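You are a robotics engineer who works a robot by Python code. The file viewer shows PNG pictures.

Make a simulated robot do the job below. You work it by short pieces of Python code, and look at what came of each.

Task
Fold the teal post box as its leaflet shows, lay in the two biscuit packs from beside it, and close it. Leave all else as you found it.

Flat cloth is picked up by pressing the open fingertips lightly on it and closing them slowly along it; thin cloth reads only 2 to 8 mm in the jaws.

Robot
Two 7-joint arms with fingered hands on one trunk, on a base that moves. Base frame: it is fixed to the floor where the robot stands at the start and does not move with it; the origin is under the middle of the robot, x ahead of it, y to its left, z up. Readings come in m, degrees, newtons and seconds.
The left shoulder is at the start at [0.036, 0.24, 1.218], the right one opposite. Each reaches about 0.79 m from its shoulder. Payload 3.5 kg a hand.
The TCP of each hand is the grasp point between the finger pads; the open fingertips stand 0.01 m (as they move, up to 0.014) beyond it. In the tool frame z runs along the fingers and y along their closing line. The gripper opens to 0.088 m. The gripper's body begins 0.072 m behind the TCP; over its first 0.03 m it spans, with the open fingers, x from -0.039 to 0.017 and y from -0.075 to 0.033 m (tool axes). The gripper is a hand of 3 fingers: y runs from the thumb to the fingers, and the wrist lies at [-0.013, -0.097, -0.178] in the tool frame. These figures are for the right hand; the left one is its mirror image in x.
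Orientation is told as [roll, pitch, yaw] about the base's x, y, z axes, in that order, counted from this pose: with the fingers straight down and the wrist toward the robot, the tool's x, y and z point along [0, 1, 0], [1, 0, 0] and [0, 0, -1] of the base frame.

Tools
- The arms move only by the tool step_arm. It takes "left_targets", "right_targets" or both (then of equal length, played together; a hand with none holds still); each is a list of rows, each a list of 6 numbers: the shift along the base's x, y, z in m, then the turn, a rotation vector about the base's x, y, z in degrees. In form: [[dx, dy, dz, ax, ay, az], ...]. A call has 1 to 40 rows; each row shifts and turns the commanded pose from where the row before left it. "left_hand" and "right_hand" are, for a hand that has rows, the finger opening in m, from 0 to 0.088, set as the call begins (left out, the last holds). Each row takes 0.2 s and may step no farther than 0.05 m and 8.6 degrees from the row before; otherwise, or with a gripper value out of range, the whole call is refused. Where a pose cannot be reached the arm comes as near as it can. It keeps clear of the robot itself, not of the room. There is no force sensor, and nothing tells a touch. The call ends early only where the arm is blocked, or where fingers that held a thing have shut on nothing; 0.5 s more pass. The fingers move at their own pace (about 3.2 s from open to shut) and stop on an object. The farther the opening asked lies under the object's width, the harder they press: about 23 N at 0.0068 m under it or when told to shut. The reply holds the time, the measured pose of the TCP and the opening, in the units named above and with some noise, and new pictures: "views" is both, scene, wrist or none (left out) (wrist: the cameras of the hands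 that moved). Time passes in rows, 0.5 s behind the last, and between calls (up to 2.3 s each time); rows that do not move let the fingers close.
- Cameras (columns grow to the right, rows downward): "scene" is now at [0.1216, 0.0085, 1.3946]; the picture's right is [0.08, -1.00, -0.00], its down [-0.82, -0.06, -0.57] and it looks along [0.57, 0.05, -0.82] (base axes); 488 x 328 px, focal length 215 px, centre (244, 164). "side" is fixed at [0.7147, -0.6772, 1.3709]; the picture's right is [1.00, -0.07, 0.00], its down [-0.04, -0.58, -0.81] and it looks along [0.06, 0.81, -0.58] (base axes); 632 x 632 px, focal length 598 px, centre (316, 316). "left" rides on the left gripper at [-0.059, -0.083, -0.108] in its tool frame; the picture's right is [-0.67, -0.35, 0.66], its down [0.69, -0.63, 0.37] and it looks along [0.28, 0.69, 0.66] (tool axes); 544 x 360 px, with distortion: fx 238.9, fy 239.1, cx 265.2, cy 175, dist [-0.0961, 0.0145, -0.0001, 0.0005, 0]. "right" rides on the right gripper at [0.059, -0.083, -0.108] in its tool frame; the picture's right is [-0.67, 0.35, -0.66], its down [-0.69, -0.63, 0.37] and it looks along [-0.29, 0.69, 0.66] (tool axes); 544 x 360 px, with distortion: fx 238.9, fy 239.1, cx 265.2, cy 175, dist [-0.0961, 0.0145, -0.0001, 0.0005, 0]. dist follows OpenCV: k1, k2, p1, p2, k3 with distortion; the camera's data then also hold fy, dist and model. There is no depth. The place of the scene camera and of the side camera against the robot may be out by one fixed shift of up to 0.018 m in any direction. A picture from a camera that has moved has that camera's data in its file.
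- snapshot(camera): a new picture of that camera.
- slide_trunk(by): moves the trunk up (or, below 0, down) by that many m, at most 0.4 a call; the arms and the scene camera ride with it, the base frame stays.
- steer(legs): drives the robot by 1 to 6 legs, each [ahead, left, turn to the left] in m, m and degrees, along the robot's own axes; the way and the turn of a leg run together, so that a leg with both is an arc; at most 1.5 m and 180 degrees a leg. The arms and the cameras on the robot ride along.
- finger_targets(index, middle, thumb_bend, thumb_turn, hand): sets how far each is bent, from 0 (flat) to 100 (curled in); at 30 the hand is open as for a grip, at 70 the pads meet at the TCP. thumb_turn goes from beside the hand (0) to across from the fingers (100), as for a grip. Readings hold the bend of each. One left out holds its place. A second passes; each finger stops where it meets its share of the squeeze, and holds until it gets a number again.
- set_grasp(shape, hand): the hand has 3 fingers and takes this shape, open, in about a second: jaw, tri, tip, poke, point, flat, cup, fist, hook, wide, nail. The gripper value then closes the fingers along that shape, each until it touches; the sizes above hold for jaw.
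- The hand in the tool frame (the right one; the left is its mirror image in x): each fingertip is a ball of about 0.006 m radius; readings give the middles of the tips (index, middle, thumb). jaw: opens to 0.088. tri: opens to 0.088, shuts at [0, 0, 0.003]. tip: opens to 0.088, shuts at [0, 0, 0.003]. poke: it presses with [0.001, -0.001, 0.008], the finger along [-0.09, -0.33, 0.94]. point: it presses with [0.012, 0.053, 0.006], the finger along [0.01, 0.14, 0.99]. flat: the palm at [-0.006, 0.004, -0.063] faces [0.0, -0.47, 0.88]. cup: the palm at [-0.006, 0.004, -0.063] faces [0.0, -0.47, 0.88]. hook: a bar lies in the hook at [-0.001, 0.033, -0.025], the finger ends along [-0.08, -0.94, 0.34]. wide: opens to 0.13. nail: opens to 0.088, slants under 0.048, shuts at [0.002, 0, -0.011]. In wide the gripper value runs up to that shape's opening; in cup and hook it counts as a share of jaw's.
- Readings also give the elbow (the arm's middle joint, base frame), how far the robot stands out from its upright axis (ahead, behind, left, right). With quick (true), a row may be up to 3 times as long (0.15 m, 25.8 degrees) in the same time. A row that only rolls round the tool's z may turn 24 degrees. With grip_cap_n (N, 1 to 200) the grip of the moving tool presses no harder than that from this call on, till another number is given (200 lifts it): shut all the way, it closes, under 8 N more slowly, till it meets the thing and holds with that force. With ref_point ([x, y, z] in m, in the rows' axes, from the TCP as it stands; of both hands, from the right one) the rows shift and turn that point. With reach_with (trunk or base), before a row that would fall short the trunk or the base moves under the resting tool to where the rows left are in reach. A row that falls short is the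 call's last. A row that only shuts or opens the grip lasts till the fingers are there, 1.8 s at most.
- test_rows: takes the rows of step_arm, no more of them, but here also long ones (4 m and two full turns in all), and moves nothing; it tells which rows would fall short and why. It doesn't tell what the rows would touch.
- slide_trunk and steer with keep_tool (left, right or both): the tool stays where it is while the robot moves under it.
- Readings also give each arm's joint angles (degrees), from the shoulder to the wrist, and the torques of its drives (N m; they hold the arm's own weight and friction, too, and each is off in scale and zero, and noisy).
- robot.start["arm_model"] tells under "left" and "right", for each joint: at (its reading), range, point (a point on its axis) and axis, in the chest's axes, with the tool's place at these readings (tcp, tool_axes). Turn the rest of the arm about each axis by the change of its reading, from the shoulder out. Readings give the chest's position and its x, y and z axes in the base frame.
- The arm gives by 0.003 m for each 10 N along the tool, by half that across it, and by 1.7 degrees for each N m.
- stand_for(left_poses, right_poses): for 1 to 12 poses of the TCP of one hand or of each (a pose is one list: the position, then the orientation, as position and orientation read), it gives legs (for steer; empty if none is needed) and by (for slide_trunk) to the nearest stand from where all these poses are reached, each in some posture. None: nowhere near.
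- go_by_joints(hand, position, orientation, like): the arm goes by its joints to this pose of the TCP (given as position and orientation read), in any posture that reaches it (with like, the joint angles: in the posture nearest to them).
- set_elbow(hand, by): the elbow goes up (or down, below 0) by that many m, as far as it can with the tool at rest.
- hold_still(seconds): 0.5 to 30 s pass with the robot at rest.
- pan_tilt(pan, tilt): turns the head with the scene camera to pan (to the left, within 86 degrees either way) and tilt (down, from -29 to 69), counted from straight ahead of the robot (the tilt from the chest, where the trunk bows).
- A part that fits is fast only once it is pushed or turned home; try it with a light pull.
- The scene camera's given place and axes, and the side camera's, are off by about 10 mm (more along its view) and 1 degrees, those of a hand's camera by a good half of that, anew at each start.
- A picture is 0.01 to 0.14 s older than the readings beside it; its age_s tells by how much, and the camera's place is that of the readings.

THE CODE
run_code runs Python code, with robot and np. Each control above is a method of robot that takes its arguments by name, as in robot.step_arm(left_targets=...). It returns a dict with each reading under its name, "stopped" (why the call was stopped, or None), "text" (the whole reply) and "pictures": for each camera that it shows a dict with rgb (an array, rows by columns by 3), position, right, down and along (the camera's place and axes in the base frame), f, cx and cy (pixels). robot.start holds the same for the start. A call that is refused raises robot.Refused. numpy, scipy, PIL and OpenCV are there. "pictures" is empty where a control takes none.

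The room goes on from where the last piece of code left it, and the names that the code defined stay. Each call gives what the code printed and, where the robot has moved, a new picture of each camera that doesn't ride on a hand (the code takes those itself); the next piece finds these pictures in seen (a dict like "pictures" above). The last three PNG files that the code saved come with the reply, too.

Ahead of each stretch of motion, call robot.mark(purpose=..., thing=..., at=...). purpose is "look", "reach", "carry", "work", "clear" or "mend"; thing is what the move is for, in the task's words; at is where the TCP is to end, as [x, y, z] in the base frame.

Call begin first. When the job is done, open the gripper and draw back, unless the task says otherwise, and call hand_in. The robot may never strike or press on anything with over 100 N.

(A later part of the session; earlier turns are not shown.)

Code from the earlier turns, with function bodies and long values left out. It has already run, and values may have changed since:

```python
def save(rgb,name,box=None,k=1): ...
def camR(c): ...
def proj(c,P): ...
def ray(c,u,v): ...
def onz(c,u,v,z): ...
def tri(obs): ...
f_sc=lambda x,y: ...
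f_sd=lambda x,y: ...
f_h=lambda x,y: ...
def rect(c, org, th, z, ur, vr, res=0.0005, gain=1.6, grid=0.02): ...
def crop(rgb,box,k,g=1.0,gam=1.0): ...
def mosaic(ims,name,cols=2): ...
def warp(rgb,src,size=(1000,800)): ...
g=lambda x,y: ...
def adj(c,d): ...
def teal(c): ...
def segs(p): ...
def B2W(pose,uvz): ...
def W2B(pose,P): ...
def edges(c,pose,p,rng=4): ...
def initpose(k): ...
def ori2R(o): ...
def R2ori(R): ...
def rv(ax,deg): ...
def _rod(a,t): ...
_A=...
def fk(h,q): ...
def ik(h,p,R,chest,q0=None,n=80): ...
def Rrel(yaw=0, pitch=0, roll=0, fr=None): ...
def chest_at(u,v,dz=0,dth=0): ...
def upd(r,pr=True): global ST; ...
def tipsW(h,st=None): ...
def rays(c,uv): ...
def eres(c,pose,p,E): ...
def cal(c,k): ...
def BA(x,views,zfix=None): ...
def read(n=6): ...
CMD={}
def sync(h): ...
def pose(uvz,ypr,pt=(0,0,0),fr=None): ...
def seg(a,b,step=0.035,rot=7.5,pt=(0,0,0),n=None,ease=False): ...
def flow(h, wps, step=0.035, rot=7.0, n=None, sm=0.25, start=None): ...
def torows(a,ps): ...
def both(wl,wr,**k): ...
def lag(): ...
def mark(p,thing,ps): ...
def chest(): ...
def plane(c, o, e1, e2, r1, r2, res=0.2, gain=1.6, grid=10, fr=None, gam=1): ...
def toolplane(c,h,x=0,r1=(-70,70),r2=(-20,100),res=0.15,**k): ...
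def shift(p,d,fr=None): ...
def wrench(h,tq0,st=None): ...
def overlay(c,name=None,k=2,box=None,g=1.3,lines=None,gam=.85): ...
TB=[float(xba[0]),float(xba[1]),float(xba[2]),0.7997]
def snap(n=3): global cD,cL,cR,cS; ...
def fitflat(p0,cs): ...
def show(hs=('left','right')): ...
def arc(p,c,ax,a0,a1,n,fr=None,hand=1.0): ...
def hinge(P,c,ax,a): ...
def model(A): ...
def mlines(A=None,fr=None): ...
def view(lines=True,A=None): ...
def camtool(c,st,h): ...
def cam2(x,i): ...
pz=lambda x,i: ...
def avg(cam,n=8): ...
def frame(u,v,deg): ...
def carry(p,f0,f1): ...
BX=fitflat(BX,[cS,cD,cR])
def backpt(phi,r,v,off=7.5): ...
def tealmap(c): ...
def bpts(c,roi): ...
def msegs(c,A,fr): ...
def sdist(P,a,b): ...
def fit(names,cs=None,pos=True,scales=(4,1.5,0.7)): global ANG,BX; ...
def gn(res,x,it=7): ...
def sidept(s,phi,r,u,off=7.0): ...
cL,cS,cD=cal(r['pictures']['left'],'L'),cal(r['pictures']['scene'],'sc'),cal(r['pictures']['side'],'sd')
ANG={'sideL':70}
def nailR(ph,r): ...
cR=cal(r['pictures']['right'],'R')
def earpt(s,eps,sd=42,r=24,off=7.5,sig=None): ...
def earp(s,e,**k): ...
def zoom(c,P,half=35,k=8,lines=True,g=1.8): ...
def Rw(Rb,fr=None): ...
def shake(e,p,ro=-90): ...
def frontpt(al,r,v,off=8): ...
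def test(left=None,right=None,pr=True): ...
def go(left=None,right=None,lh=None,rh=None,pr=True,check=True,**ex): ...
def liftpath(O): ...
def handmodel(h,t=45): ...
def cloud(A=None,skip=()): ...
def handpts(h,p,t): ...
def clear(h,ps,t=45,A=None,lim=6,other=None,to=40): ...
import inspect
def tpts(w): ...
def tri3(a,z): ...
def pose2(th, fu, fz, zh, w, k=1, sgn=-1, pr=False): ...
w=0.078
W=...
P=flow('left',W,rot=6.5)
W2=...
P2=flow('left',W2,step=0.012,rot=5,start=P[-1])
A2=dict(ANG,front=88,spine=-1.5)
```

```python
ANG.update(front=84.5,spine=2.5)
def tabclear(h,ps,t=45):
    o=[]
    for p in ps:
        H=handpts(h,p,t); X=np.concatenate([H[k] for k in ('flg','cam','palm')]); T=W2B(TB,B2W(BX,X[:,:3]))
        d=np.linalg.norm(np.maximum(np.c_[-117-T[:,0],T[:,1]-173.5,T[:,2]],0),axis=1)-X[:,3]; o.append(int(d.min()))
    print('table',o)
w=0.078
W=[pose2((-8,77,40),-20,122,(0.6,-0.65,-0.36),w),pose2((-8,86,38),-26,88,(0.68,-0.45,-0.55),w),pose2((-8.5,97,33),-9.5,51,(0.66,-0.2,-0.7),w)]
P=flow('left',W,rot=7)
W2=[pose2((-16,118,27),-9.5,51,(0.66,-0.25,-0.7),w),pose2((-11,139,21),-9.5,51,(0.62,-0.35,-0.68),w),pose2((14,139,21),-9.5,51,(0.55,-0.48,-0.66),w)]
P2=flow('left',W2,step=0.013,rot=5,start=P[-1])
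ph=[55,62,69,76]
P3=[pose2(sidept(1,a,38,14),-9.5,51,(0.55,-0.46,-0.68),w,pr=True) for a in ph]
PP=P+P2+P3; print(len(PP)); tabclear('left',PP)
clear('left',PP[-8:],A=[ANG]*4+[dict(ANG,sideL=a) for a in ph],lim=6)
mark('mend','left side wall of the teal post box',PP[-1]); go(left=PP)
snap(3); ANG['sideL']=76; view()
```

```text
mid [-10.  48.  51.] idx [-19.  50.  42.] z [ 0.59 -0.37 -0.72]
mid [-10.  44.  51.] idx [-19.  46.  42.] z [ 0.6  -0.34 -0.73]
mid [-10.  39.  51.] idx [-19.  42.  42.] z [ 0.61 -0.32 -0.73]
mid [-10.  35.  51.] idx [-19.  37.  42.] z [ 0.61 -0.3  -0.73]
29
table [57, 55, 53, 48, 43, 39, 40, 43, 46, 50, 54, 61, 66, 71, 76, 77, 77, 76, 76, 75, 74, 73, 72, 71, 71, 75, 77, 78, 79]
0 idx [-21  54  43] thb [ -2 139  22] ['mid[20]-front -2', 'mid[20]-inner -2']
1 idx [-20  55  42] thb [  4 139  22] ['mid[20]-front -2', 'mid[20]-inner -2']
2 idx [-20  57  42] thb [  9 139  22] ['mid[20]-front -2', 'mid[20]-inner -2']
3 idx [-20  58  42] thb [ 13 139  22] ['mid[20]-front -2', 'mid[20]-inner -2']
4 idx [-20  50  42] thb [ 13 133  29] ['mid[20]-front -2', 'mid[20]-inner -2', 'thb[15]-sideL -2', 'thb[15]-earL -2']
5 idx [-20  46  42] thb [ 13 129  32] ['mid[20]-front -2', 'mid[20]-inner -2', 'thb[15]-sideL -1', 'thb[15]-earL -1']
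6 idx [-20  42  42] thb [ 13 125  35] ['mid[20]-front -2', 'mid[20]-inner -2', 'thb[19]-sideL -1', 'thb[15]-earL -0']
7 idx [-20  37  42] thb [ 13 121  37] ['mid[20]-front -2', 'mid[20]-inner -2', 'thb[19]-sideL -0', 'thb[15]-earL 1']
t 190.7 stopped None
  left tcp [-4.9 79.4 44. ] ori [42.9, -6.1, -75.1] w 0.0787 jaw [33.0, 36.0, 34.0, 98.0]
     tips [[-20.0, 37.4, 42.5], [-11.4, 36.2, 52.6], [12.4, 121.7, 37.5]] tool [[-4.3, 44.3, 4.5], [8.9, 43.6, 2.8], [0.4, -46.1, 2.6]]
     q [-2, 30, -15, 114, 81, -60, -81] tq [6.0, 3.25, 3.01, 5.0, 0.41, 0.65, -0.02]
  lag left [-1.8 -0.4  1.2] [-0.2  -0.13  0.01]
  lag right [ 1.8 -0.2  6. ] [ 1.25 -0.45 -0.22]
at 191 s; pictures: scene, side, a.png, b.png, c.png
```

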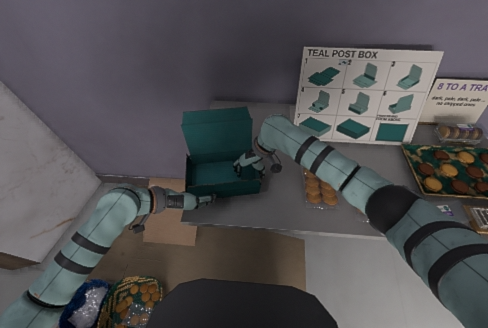

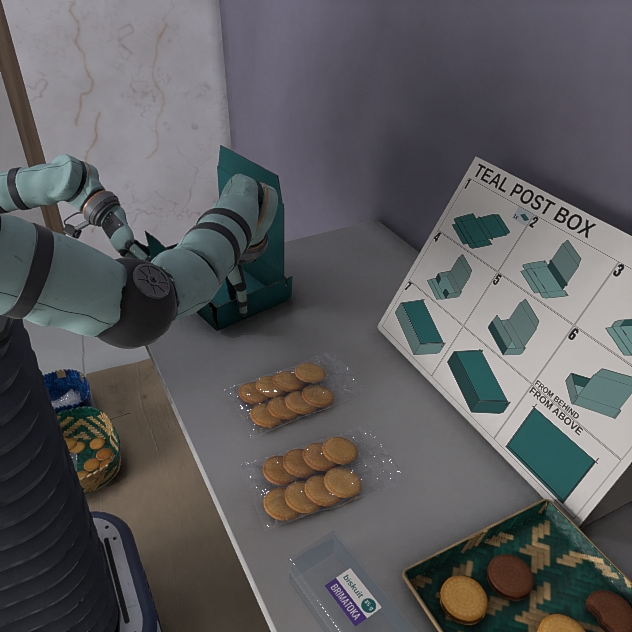

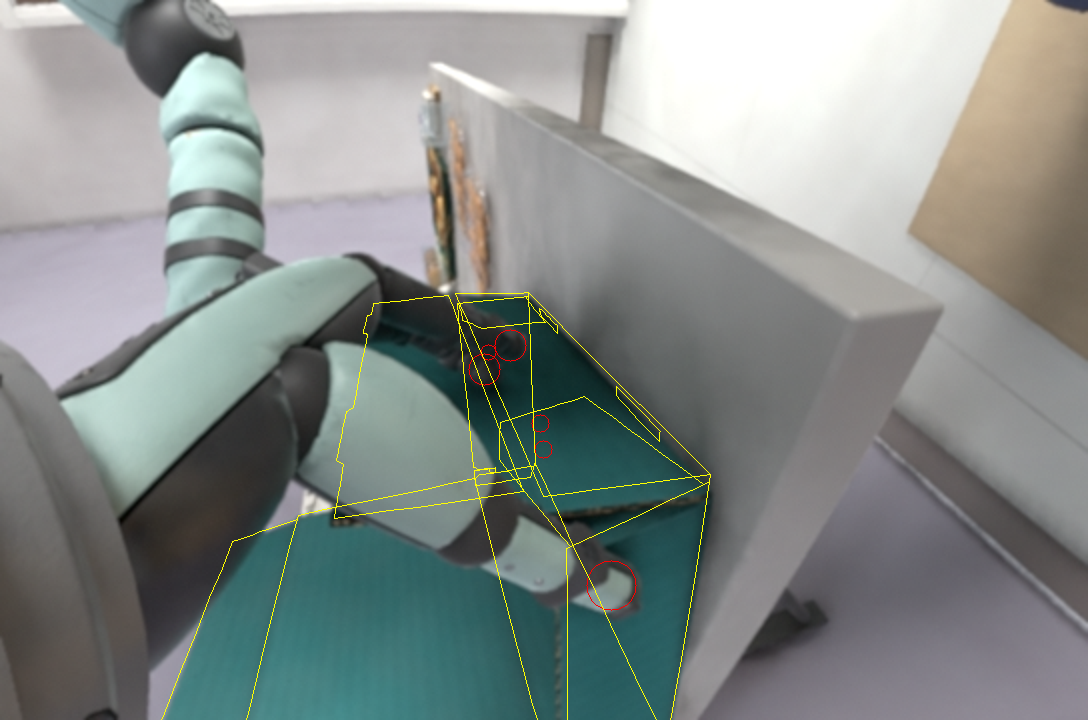

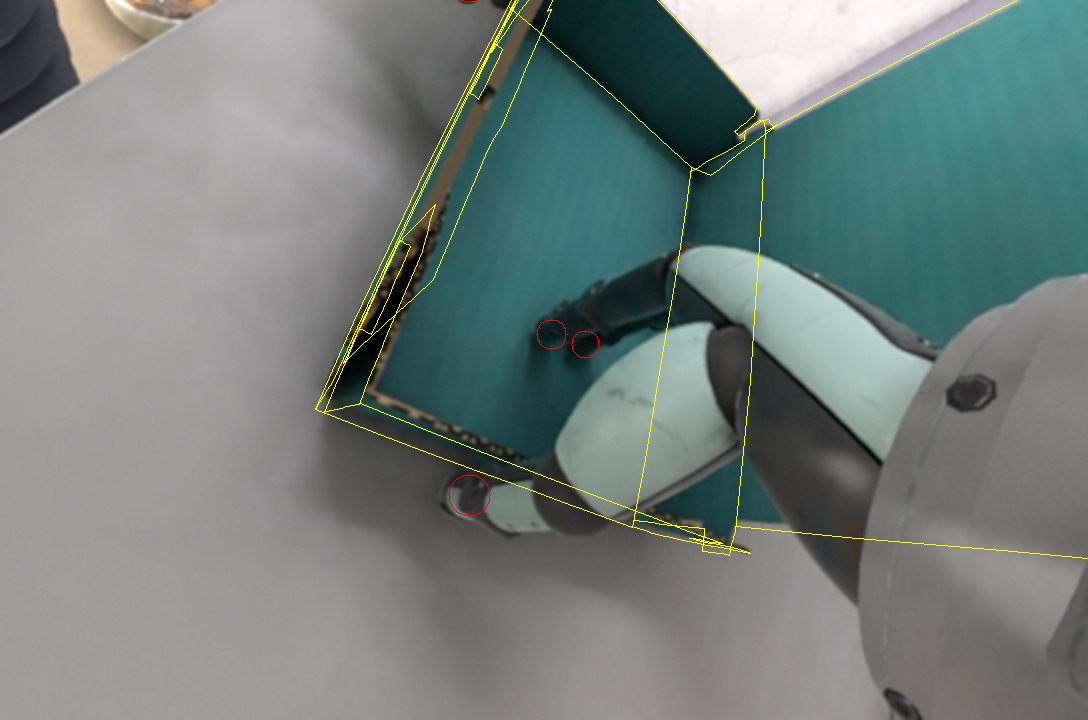

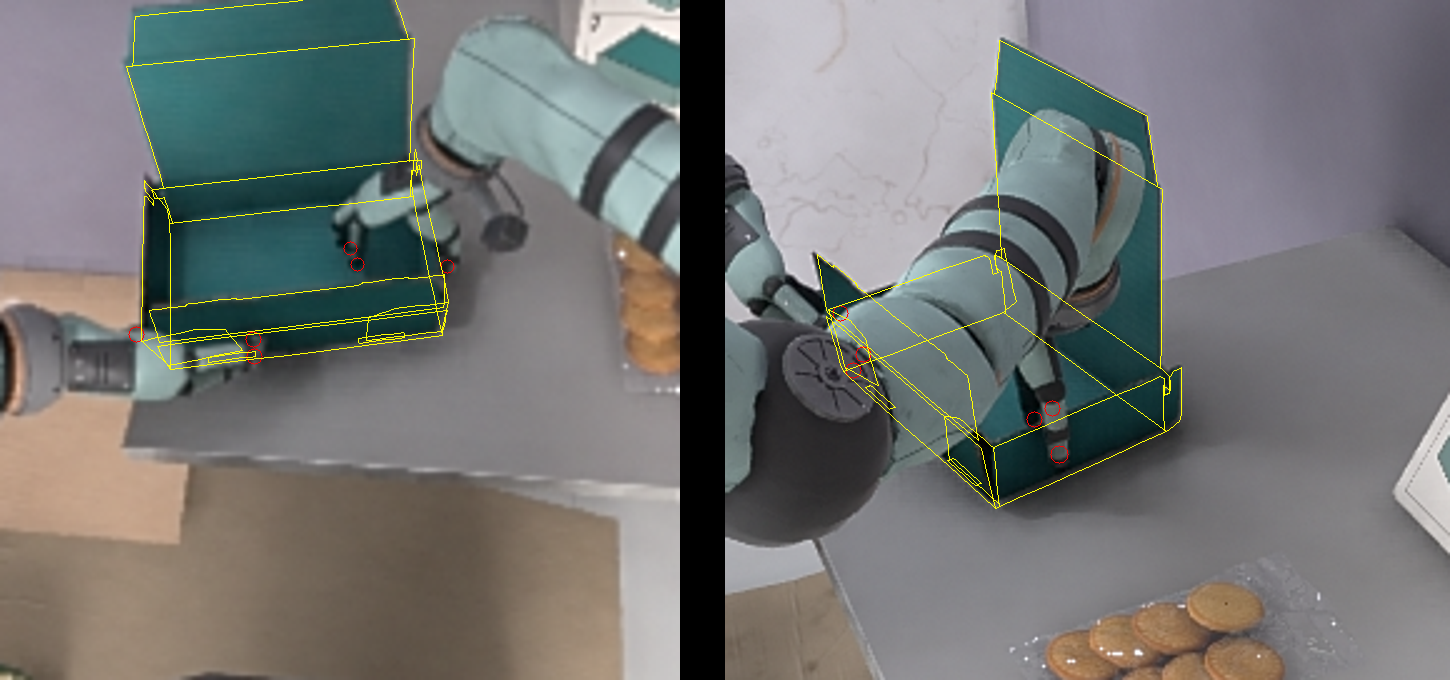

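```python
BX0=list(BX)
print(fit(['back','lid','sideL','sideR','front','spine'])); print(ANG, W2B(BX0,[[BX[0],BX[1],BX[3]]]), np.degrees(BX[2]-BX0[2])); show()
mosaic([overlay(cR,None,10,(345,30,415,100),2.2,None),overlay(cR,None,10,(345,30,415,100),2.2,mlines())],'a.png')
overlay(cL,'b.png',4,(150,130,400,360),1.8,mlines())
overlay(cS,'c.png',9,(170,140,280,215),2.2,None)
```

```text
fit {'sideL': 82.2, 'back': 87.6, 'sideR': 85.2, 'earR': 89.0, 'earL': 88.0, 'lid': 0.2, 'front': 87.3, 'spine': -1.6} box [-26.3  54.9] 11.47 moved [ 1.9  4.2 -0.8] [252, 432, 120, 208]
None
{'sideL': 82.2, 'back': 87.6, 'sideR': 85.2, 'earR': 89.0, 'earL': 88.0, 'lid': 0.2, 'front': 87.3, 'spine': -1.6} [[1.8692 4.1692 0.    ]] -0.833982926952752
t 190.7 stopped None
  left tcp [-7.9 75.2 44. ] ori [42.9, -6.1, -75.1] w 0.0787 jaw [33.0, 36.0, 34.0, 98.0]
     tips [[-22.4, 32.9, 42.5], [-13.8, 31.8, 52.6], [8.8, 117.7, 37.5]] tool [[-4.3, 44.3, 4.5], [8.9, 43.6, 2.8], [0.4, -46.1, 2.6]]
     q [-2, 30, -15, 114, 81, -60, -81] tq [6.0, 3.25, 3.01, 5.0, 0.41, 0.65, -0.02]
  right tcp [ 55.7 -96.1  25.1] ori [-0.9, 14.4, 105.1] w 0.0612 fingers [30.0, 25.0, 55.0, 97.0]
     tips [[66.1, -51.1, 9.8], [82.7, -47.4, 9.8], [43.6, -119.9, 29.1]] tool [[4.6, 48.3, 3.3], [-10.0, 56.9, 1.3], [3.9, -26.6, 2.6]]
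     q [54, 15, -49, 66, 83, -83, -13] tq [5.5, 1.37, -0.87, -0.65, -0.46, -1.0, 0.09]
at 191 s; pictures: a.png, b.png, c.png
```

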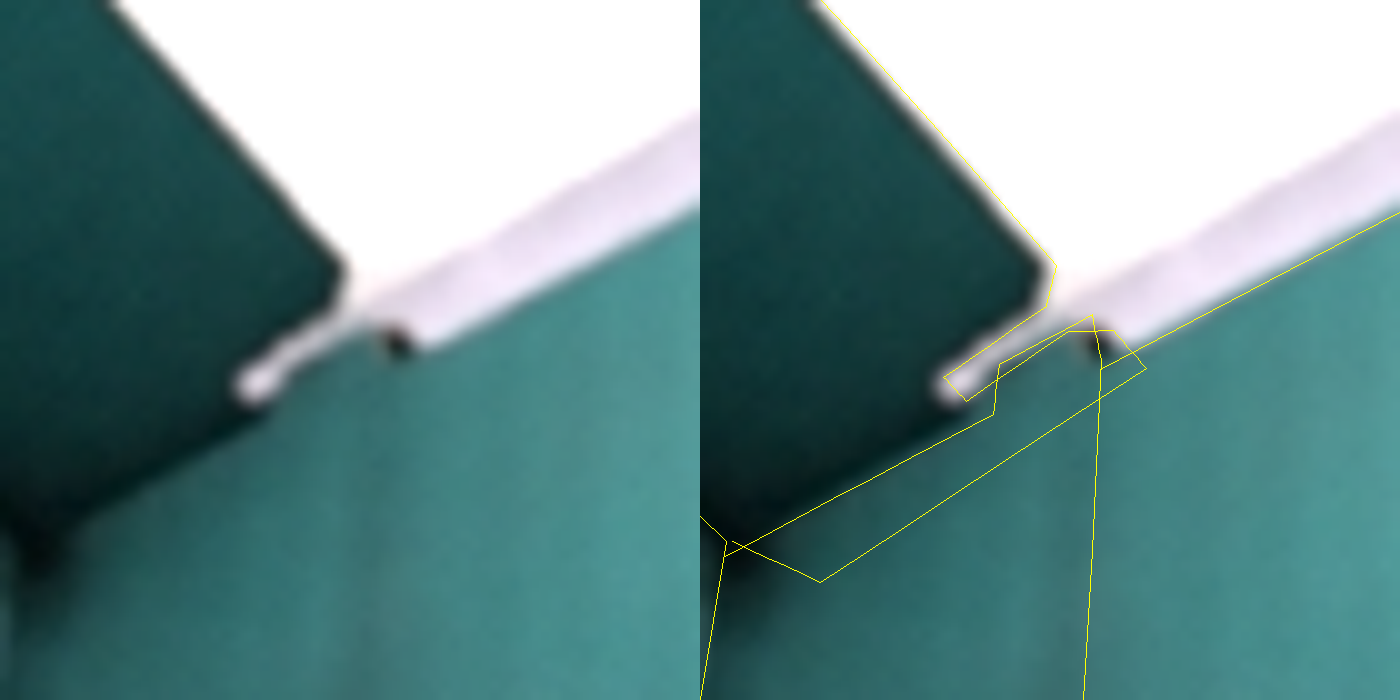

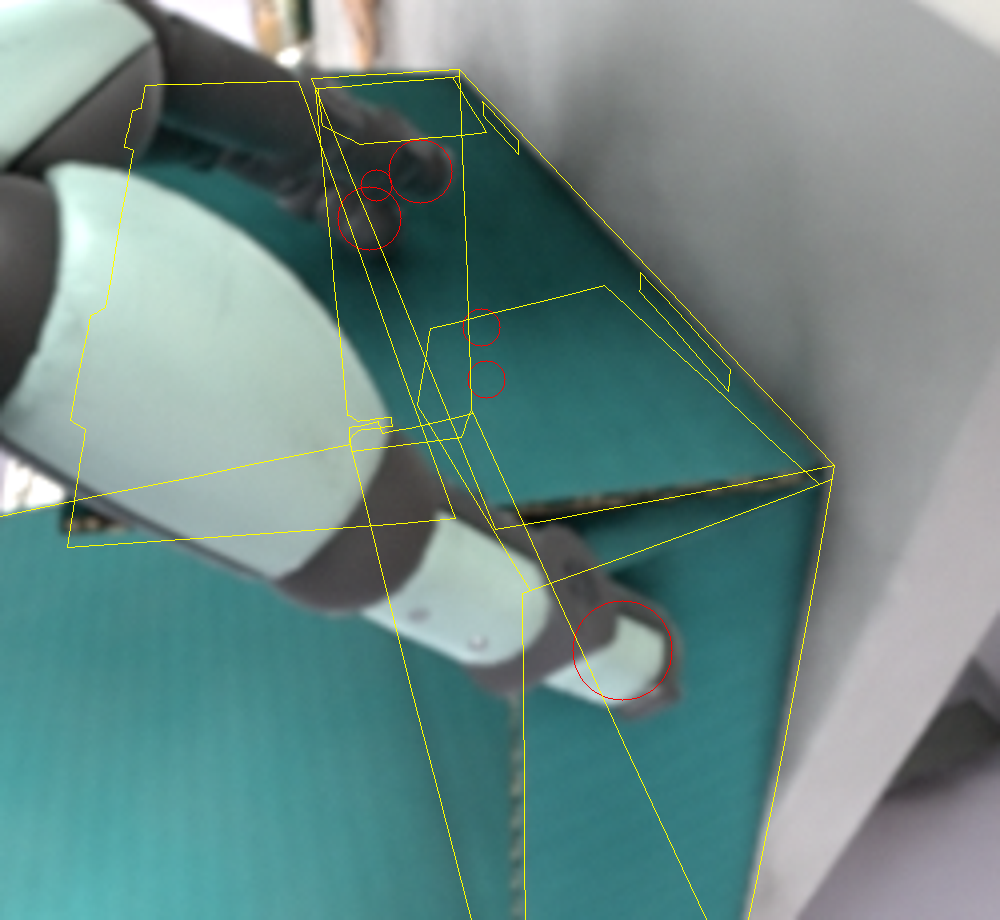

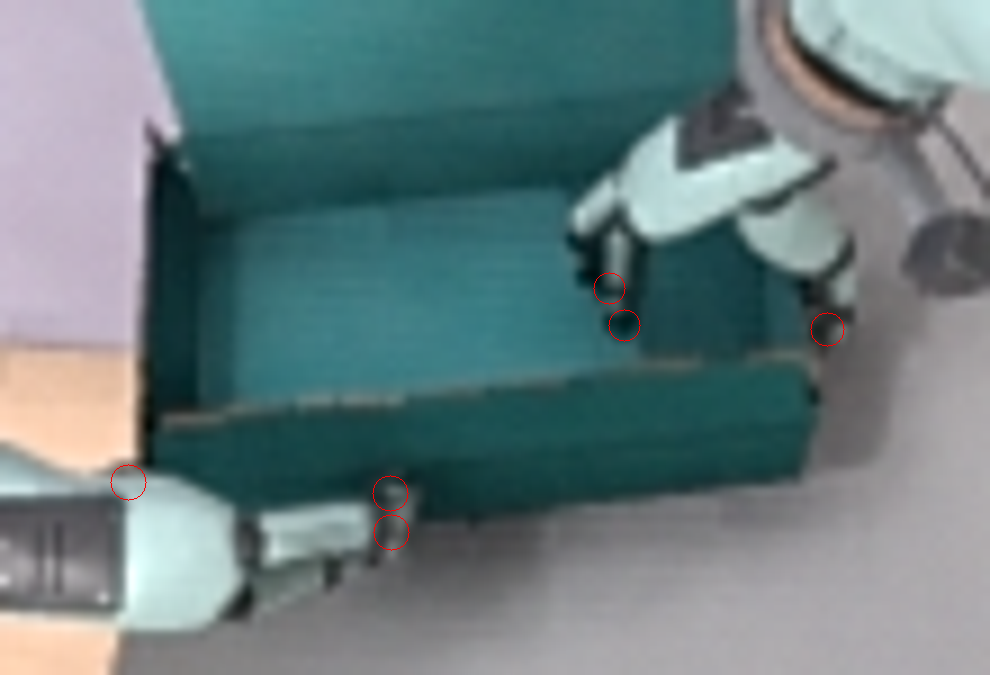

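```python
ANG.update(front=83,spine=2,sideL=80)
ph=[83,86,89,91.5]
P3=[pose2(sidept(1,a,37,u),fu,51,(0.55,-0.46,-0.68),w,pr=True) for a,u,fu in zip(ph,[11,12,13,14],[-11.5,-11,-10.5,-10])]
mark('work','side walls of the teal post box',P3[-1])
upd(robot.finger_targets(thumb_bend=58,hand='right'),False)
go(left=P3); show(['right'])
snap(3); ANG['sideL']=90; BX0=list(BX); fit(['back','lid','sideL','sideR','front','spine']); view()
mosaic([overlay(cR,None,10,(345,30,415,100),2.2,None),overlay(cS,None,7,(170,130,280,230),2.2,None)],'c.png')
```

```text
mid [-12.  30.  51.] idx [-21.  32.  42.] z [ 0.62 -0.29 -0.73]
mid [-11.  28.  51.] idx [-20.  31.  42.] z [ 0.62 -0.29 -0.73]
mid [-10.  26.  51.] idx [-20.  29.  42.] z [ 0.62 -0.29 -0.73]
mid [-10.  24.  51.] idx [-19.  27.  42.] z [ 0.62 -0.29 -0.73]
t 193.3 stopped None
  left tcp [-4.5 72.2 43.9] ori [42.6, -4.8, -76.1] w 0.0784 jaw [33.0, 35.0, 36.0, 97.0]
     tips [[-19.8, 30.2, 41.4], [-10.7, 27.1, 52.4], [11.7, 115.3, 37.9]] tool [[-4.3, 44.3, 4.5], [10.2, 45.1, 3.0], [-0.9, -46.4, 2.0]]
     q [0, 30, -16, 114, 80, -61, -80] tq [6.27, 3.8, 2.87, 4.49, 0.33, 0.68, -0.09]
  lag left [-1.8  2.5  0.1] [-0.13  0.32  0.05]
  lag right [ 1.8 -0.3  5.9] [ 1.24 -0.54 -0.2 ]
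t 193.3 stopped None
  right tcp [ 55.6 -96.2  25. ] ori [-1.0, 14.4, 105.1] w 0.0547 fingers [30.0, 25.0, 54.0, 98.0]
     tips [[66.0, -51.2, 9.7], [82.7, -47.5, 9.8], [46.0, -115.2, 28.7]] tool [[4.6, 48.3, 3.3], [-10.0, 56.9, 1.3], [3.1, -21.3, 1.6]]
     q [54, 15, -49, 66, 83, -83, -13] tq [5.26, 1.07, -1.01, -0.59, -0.34, -0.93, 0.13]
fit {'sideL': 86.7, 'back': 89.9, 'sideR': 87.2, 'earR': 89.0, 'earL': 88.0, 'lid': -2.3, 'front': 80.7, 'spine': 5.0} box [-24.   55.2] 11.75 moved [ 2.4 -0.1  0.3] [269, 446, 116, 214]
at 193 s; pictures: scene, side, a.png, b.png, c.png
```

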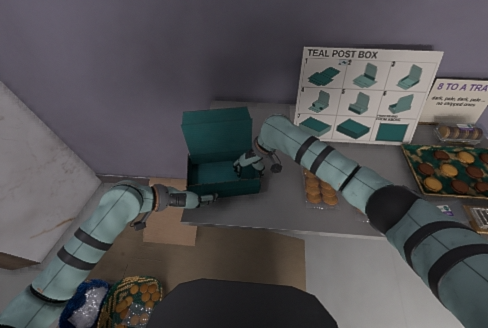

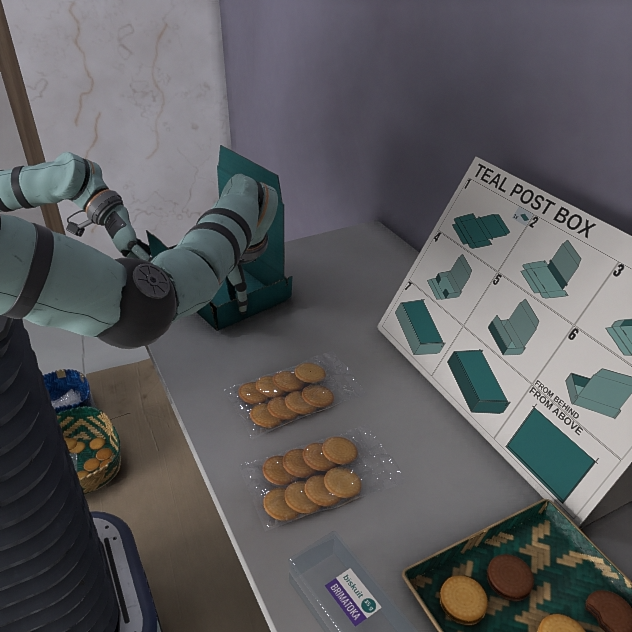

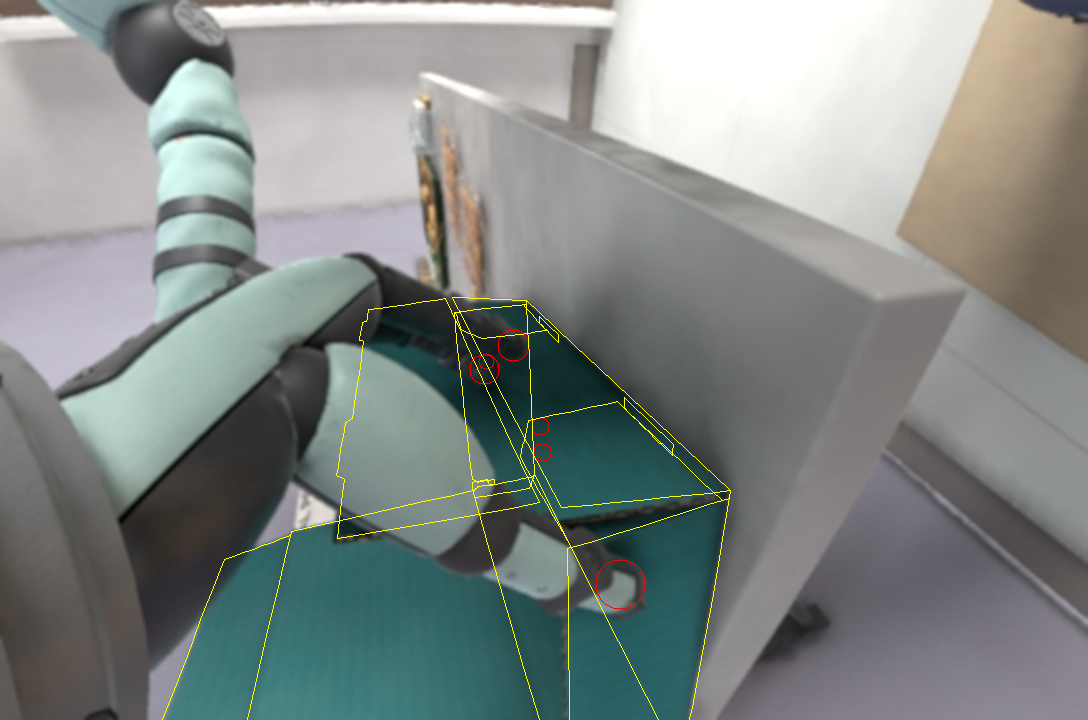

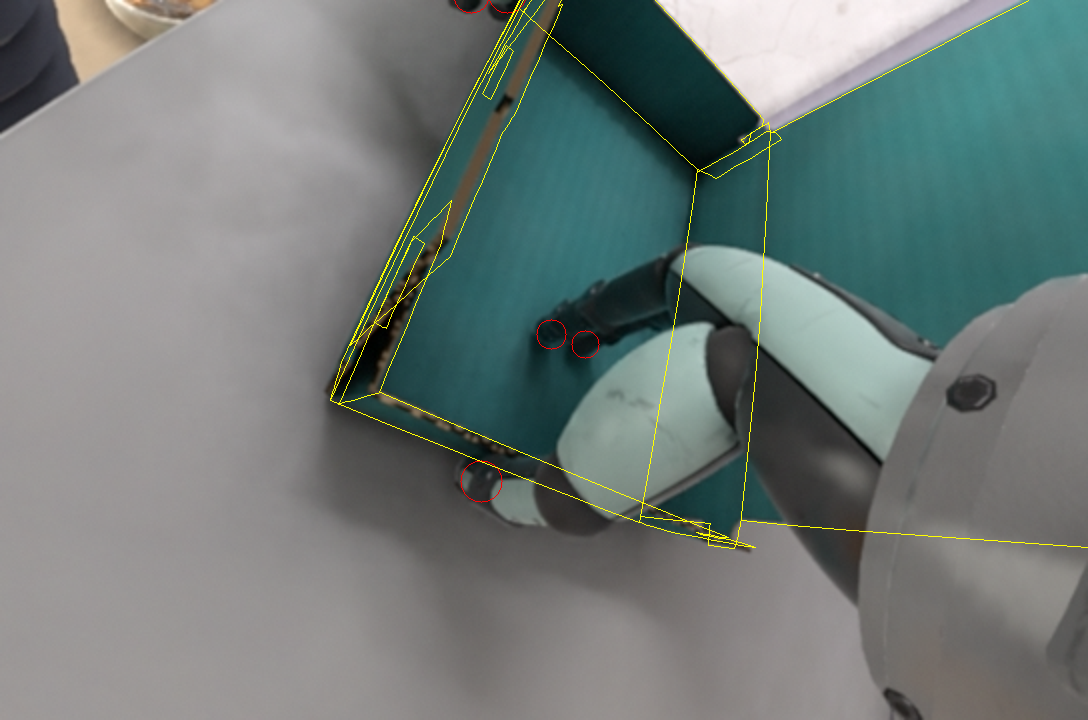

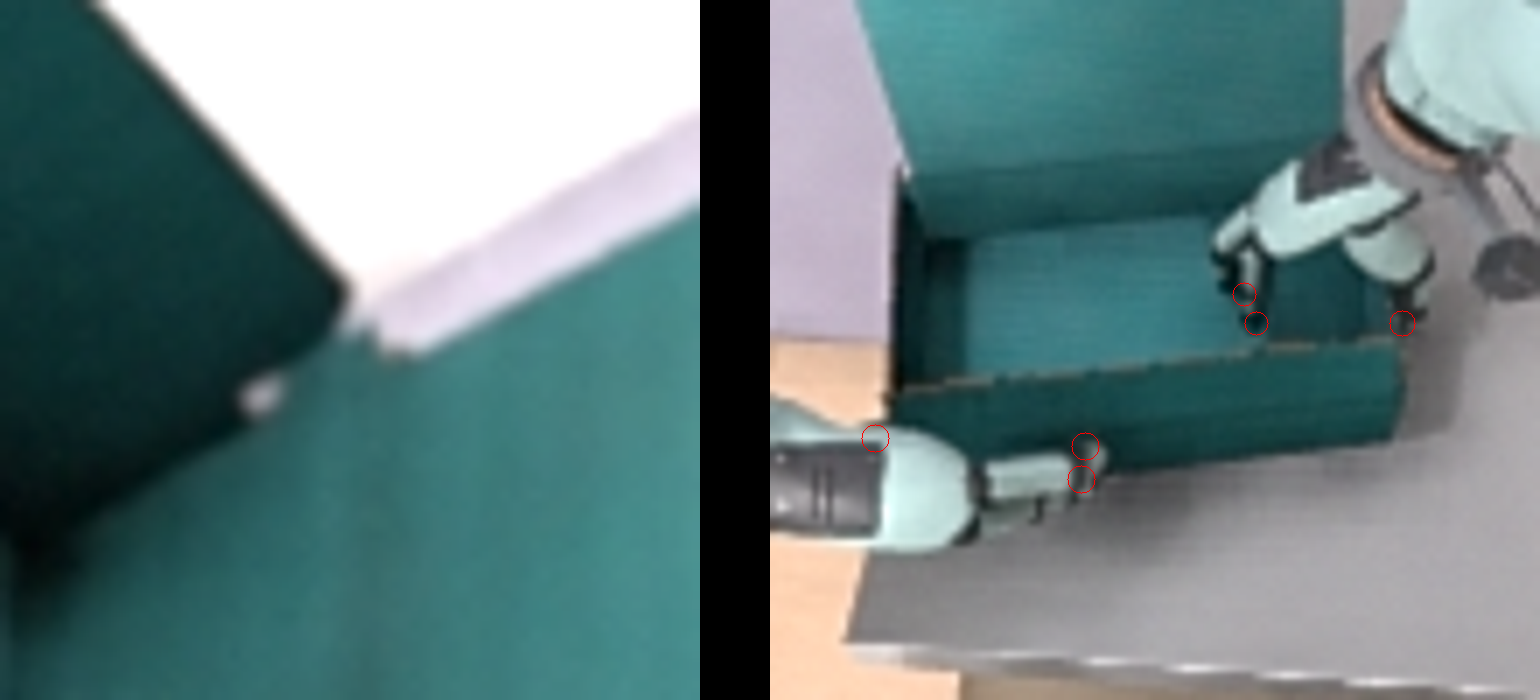

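```python
th=(14,109.5,37)
W=[pose2(th,-11,63,(0.6,-0.4,-0.7),w,pr=True),pose2(th,-6,74,(0.6,-0.4,-0.7),w,pr=True),pose2(th,4,81,(0.58,-0.35,-0.72),w,pr=True),pose2(th,18,80,(0.52,-0.3,-0.78),w,pr=True),
   pose2(th,18,66,(0.42,-0.2,-0.86),w,k=2,pr=True),pose2(th,24,58,(0.35,-0.15,-0.9),w,k=2,pr=True)]
P=flow('left',W,step=0.005,rot=3.5); print(len(P)); test(left=P)
def betafor(p,front=80,w=w):
    T=tpts(w); F=[W2B(BX,[p[0]+p[1]@(t/1000)])[0] for t in T[1:]]
    for b in np.arange(0,95,0.5):
        M=model(dict(ANG,front=front,spine=b))['inner']; a=M[0][[0,2]]; d=M[1][[0,2]]-a; d/=np.linalg.norm(d); n=np.array([-d[1],d[0]])
        if all((f[[0,2]]-a)@n>=7 for f in F): return b,[round((f[[0,2]]-a)@d) for f in F]
    return 95,None
bs=[betafor(p) for p in P]; print(bs)
clear('left',P,A=[dict(ANG,front=80,spine=b[0],sideL=90) for b in bs],lim=4)
for b in (30,45,55,65): clear('right',[CMD['right']],t=35,A=dict(ANG,front=88,spine=b),lim=15)
```

```text
mid [-11.  26.  63.] idx [-21.  28.  53.] z [ 0.6 -0.4 -0.7]
mid [-6. 29. 74.] idx [-16.  29.  65.] z [ 0.58 -0.46 -0.67]
mid [ 4. 31. 81.] idx [-7. 29. 73.] z [ 0.58 -0.46 -0.68]
mid [18. 30. 80.] idx [ 7. 27. 73.] z [ 0.53 -0.38 -0.75]
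mid [30. 27. 72.] idx [18. 24. 66.] z [ 0.43 -0.28 -0.86]
mid [36. 25. 63.] idx [24. 22. 58.] z [ 0.36 -0.19 -0.91]
19
19 rows: every row is in reach
[(95, None), (95, None), (np.float64(26.0), [3, -11]), (np.float64(20.0), [8, -5]), (np.float64(19.0), [12, -1]), (np.float64(18.5), [17, 4]), (np.float64(20.0), [21, 8]), (np.float64(22.0), [25, 12]), (np.float64(24.5), [29, 16]), (np.float64(27.5), [31, 18]), (np.float64(30.5), [34, 20]), (np.float64(33.0), [36, 23]), (np.float64(36.0), [37, 24]), (np.float64(39.5), [38, 25]), (np.float64(42.0), [39, 26]), (np.float64(45.0), [40, 27]), (np.float64(47.5), [41, 28]), (np.float64(50.0), [41, 29]), (np.float64(51.5), [42, 30])]
0 idx [-22  28  44] thb [ 12 111  39] ['mid[20]-front -1', 'mid[20]-inner 2', 'thb[20]-sideL -1', 'thb[16]-earL 2', 'thb[12]-front 4']
1 idx [-22  28  47] thb [ 12 111  38] ['mid[20]-front 1', 'mid[20]-inner 4', 'thb[20]-sideL -2', 'thb[16]-earL 2']
2 idx [-22  28  51] thb [ 13 110  38] ['mid[20]-inner 1', 'thb[20]-sideL -2', 'thb[16]-earL 2']
3 idx [-21  28  55] thb [ 13 110  38] ['mid[20]-inner 1', 'thb[20]-sideL -2', 'thb[16]-earL 2']
4 idx [-20  28  59] thb [ 13 110  38] ['mid[20]-inner 1', 'thb[20]-sideL -2', 'thb[16]-earL 2']
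5 idx [-18  29  63] thb [ 13 110  38] ['mid[20]-inner 1', 'thb[20]-sideL -2', 'thb[16]-earL 3']
6 idx [-15  29  67] thb [ 13 110  38] ['mid[20]-inner 1', 'thb[20]-sideL -2', 'thb[16]-earL 3']
7 idx [-11  29  70] thb [ 13 110  38] ['mid[20]-inner 1', 'thb[20]-sideL -2', 'thb[16]-earL 2']
8 idx [-7 29 73] thb [ 13 110  38] ['mid[20]-inner 1', 'thb[20]-sideL -2', 'thb[16]-earL 2']
9 idx [-2 28 73] thb [ 13 110  38] ['idx[20]-inner 3', 'mid[20]-inner 1', 'thb[20]-sideL -2', 'thb[15]-earL 2']
10 idx [ 2 28 73] thb [ 13 110  38] ['idx[20]-inner 3', 'mid[20]-inner 1', 'thb[20]-sideL -2', 'thb[15]-earL 1']
11 idx [ 6 27 73] thb [ 13 110  38] ['idx[20]-inner 2', 'mid[20]-inner 1', 'thb[20]-sideL -2', 'thb[15]-earL 1']
12 idx [10 26 71] thb [ 13 110  38] ['idx[20]-inner 1', 'mid[20]-inner 1', 'thb[20]-sideL -2', 'thb[15]-earL 1']
13 idx [13 25 69] thb [ 13 110  38] ['idx[20]-inner 2', 'mid[20]-inner 2', 'thb[20]-sideL -2', 'thb[15]-earL 0', 'thb[12]-inner 4']
14 idx [16 24 68] thb [ 14 110  38] ['idx[20]-inner 1', 'mid[20]-inner 3', 'thb[19]-sideL -2', 'thb[15]-earL -0', 'thb[12]-inner 3']
15 idx [18 24 65] thb [ 14 110  38] ['idx[20]-inner 1', 'thb[19]-sideL -3', 'thb[15]-earL -0', 'thb[12]-inner 2']
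16 idx [20 23 63] thb [ 14 110  38] ['idx[20]-inner 1', 'thb[19]-sideL -3', 'thb[15]-earL -0', 'thb[12]-inner 2']
17 idx [22 23 61] thb [ 14 109  38] ['idx[20]-inner 1', 'thb[19]-sideL -3', 'thb[15]-earL -1', 'thb[12]-inner 2']
18 idx [23 22 59] thb [ 14 109  38] ['idx[20]-inner 1', 'thb[19]-sideL -3', 'thb[15]-earL -1', 'thb[13]-inner 1']
0 idx [ 57 -63   7] thb [  40 -128   27] ['idx[20]-base -1', 'idx[0]-inner -4', 'idx-z 1', 'mid[20]-base -1', 'mid-z 1', 'thb[10]-sideR 4', 'thb[3]-inner -2', 'palm[0]-inner -1']
0 idx [ 57 -63   7] thb [  40 -128   27] ['idx[20]-base -1', 'idx[4]-inner -6', 'idx-z 1', 'mid[20]-base -1', 'mid-z 1', 'thb[10]-sideR 4', 'thb[8]-inner 8']
0 idx [ 57 -63   7] thb [  40 -128   27] ['idx[20]-base -1', 'idx[6]-inner -1', 'idx-z 1', 'mid[20]-base -1', 'mid-z 1', 'thb[10]-sideR 4', 'thb[11]-inner 14']
0 idx [ 57 -63   7] thb [  40 -128   27] ['idx[20]-base -1', 'idx[11]-inner 8', 'idx-z 1', 'mid[20]-base -1', 'mid-z 1', 'thb[10]-sideR 4']
at 193 s; pictures: scene, side
```

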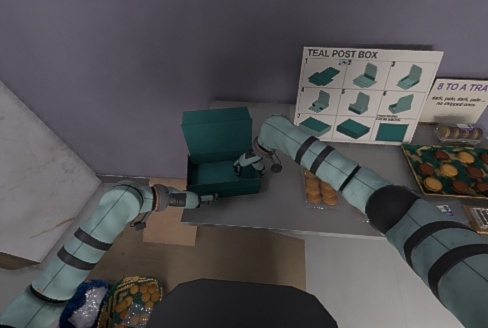

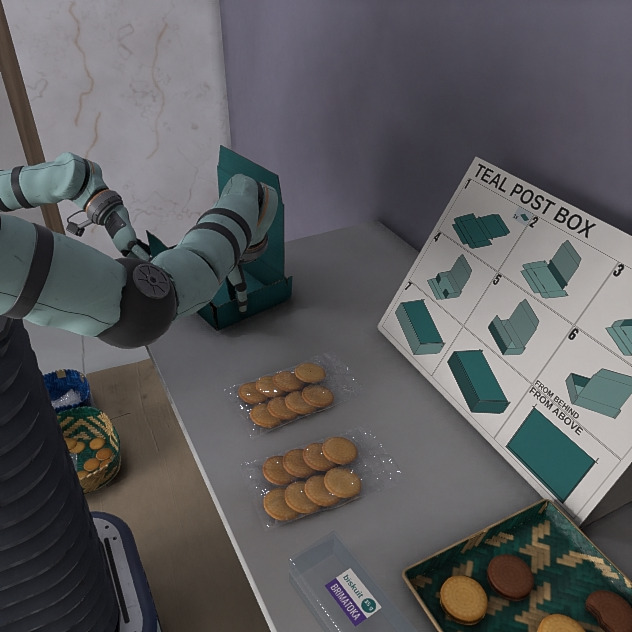

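```python
print(_A['right']['rg'])
def about(p,pt,axis,deg,fr=None):
    fr=fr or BX; c=p[0]+p[1]@(np.array(pt,float)/1000); a=rv([0,0,1],np.degrees(fr[2]))@np.array(axis,float); Q=rv(a/np.linalg.norm(a),deg)
    return c+Q@(p[0]-c),Q@p[1]
IP=(4.6,48.3,3.3)
for ro,ya in ((8,0),(8,6),(10,4),(6,10)):
    pr_=about(about(CMD['right'],IP,(0,1,0),ro),IP,(0,0,1),ya)
    print(ro,ya); test(right=seg(CMD['right'],pr_,n=6))
    for b in (30,45,55): clear('right',[shift(pr_,(1,0,5))],t=45,A=dict(ANG,front=84,spine=b),lim=12)
```

```text
[[ -66.  170.]
 [ -23.  147.]
 [-147.  147.]
 [   2.  144.]
 [-164.  164.]
 [-164.  164.]
 [-172.  172.]]
8 0
6 rows: every row is in reach
0 idx [ 61 -54   9] thb [  42 -137   37] ['idx[20]-base 1', 'mid[20]-base 0', 'mid-z 1', 'thb[4]-inner 7']
0 idx [ 61 -54   9] thb [  42 -137   37] ['idx[20]-base 1', 'idx[4]-inner 6', 'mid[20]-base 0', 'mid-z 1']
0 idx [ 61 -54   9] thb [  42 -137   37] ['idx[20]-base 1', 'idx[8]-inner 9', 'mid[20]-base 0', 'mid-z 1']
8 6
6 rows: every row is in reach
0 idx [ 61 -54   9] thb [  51 -139   37] ['idx[20]-base 2', 'mid[20]-base -0', 'mid-z 1']
0 idx [ 61 -54   9] thb [  51 -139   37] ['idx[20]-base 2', 'idx[4]-inner 6', 'mid[20]-base -0', 'mid-z 1']
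0 idx [ 61 -54   9] thb [  51 -139   37] ['idx[20]-base 2', 'idx[8]-inner 8', 'mid[20]-base -0', 'mid-z 1']
10 4
6 rows: every row is in reach
0 idx [ 61 -54   9] thb [  49 -138   38] ['idx[20]-base 2', 'mid[20]-base -0', 'mid-z 1']
0 idx [ 61 -54   9] thb [  49 -138   38] ['idx[20]-base 2', 'idx[4]-inner 8', 'mid[20]-base -0', 'mid-z 1']
0 idx [ 61 -54   9] thb [  49 -138   38] ['idx[20]-base 2', 'idx[8]-inner 10', 'mid[20]-base -0', 'mid-z 1']
6 10
6 rows: every row is in reach
0 idx [ 62 -54   9] thb [  56 -140   37] ['idx[20]-base 2', 'mid[20]-base 0', 'mid-z 2']
0 idx [ 62 -54   9] thb [  56 -140   37] ['idx[20]-base 2', 'idx[4]-inner 5', 'mid[20]-base 0', 'mid-z 2']
0 idx [ 62 -54   9] thb [  56 -140   37] ['idx[20]-base 2', 'idx[8]-inner 7', 'mid[20]-base 0', 'mid-z 2']
at 193 s; pictures: scene, side
```

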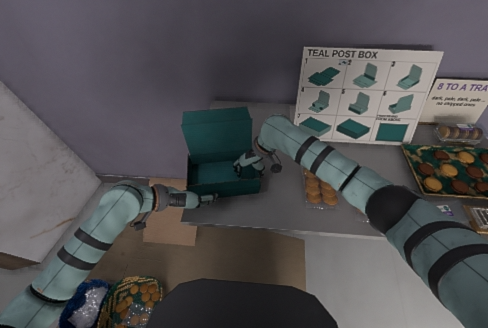

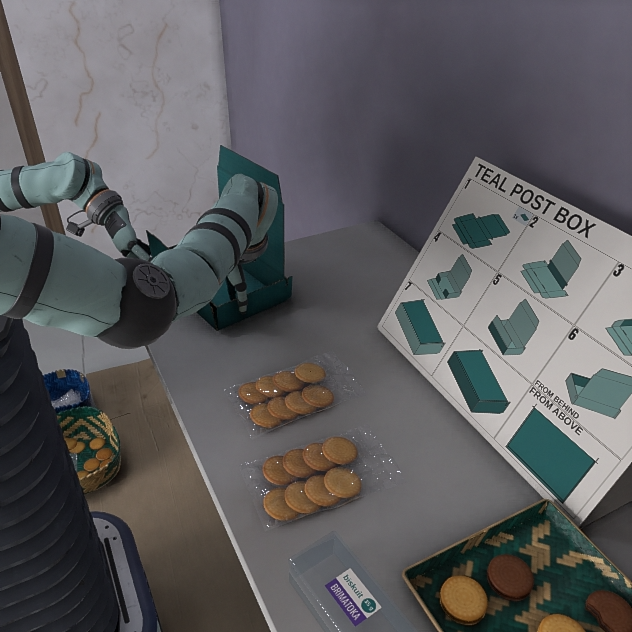

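```python
pr_=shift(about(CMD['right'],IP,(0,1,0),10),(0,0,-0.5))
W=[pose2((14,109.5,37),-11,63,(0.6,-0.4,-0.7),w),pose2((14,109.5,37),-6,74,(0.6,-0.4,-0.7),w),pose2((14,109.5,37),4,81,(0.58,-0.35,-0.72),w),pose2((14,109.5,36),18,80,(0.52,-0.3,-0.78),w),
   pose2((14,110,34),18,66,(0.42,-0.2,-0.86),w,k=2),pose2((14,110,32),23,58,(0.36,-0.15,-0.9),w,k=2)]
P=flow('left',W,step=0.006,rot=4); print(len(P))
mark('work','inner wall of the teal post box',P[-1])
go(left=P,right=seg(CMD['right'],pr_,n=6))
snap(3); ANG.update(spine=50,front=80,sideL=88); fit(['back','lid','sideL','sideR','front','spine']); show(); view()
```

```text
16
t 197.0 stopped None
  left tcp [16.6 68.1 50.8] ori [19.7, -18.7, -47.1] w 0.0767 jaw [34.0, 35.0, 36.0, 98.0]
     tips [[19.4, 23.6, 61.0], [33.6, 28.7, 64.4], [10.6, 109.4, 34.8]] tool [[-5.4, 45.3, 2.9], [9.9, 43.7, 4.0], [-0.2, -44.7, 1.8]]
     q [3, 28, -14, 111, 74, -59, -43] tq [5.42, 3.47, 1.89, 3.19, 0.05, 0.14, 0.0]
  right tcp [ 56.3 -92.9  28.3] ori [8.5, 16.8, 108.0] w 0.058 fingers [30.0, 26.0, 58.0, 98.0]
     tips [[64.0, -47.8, 11.9], [81.1, -46.4, 8.9], [46.2, -115.2, 31.7]] tool [[4.6, 48.3, 3.3], [-11.4, 54.9, 2.0], [3.0, -24.2, 4.2]]
     q [60, 9, -47, 49, 93, -90, -17] tq [3.48, 0.3, -2.3, -1.36, -0.8, -1.24, 0.16]
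  lag left [-2.7 -0.7  1.9] [-0.41 -0.18  0.18]
  lag right [1.6 3.2 8.2] [ 1.79 -0.99 -0.09]
fit {'sideL': 90.7, 'back': 88.4, 'sideR': 87.3, 'earR': 89.0, 'earL': 88.0, 'lid': -0.8, 'front': 87.9, 'spine': 41.8} box [-26.   56.2] 11.38 moved [-1.7  1.4 -0.4] [358, 328, 124, 160]
t 197.0 stopped None
  left tcp [17.9 66.8 50.8] ori [19.7, -18.7, -47.1] w 0.0767 jaw [34.0, 35.0, 36.0, 98.0]
     tips [[21.0, 22.4, 61.0], [35.1, 27.5, 64.4], [11.6, 108.1, 34.8]] tool [[-5.4, 45.3, 2.9], [9.9, 43.7, 4.0], [-0.2, -44.7, 1.8]]
     q [3, 28, -14, 111, 74, -59, -43] tq [5.42, 3.47, 1.89, 3.19, 0.05, 0.14, 0.0]
  right tcp [ 58.7 -93.9  28.3] ori [8.5, 16.8, 108.0] w 0.058 fingers [30.0, 26.0, 58.0, 98.0]
     tips [[66.1, -48.7, 11.9], [83.1, -47.3, 8.9], [48.7, -116.3, 31.7]] tool [[4.6, 48.3, 3.3], [-11.4, 54.9, 2.0], [3.0, -24.2, 4.2]]
     q [60, 9, -47, 49, 93, -90, -17] tq [3.48, 0.3, -2.3, -1.36, -0.8, -1.24, 0.16]
at 197 s; pictures: scene, side, a.png, b.png, c.png
```

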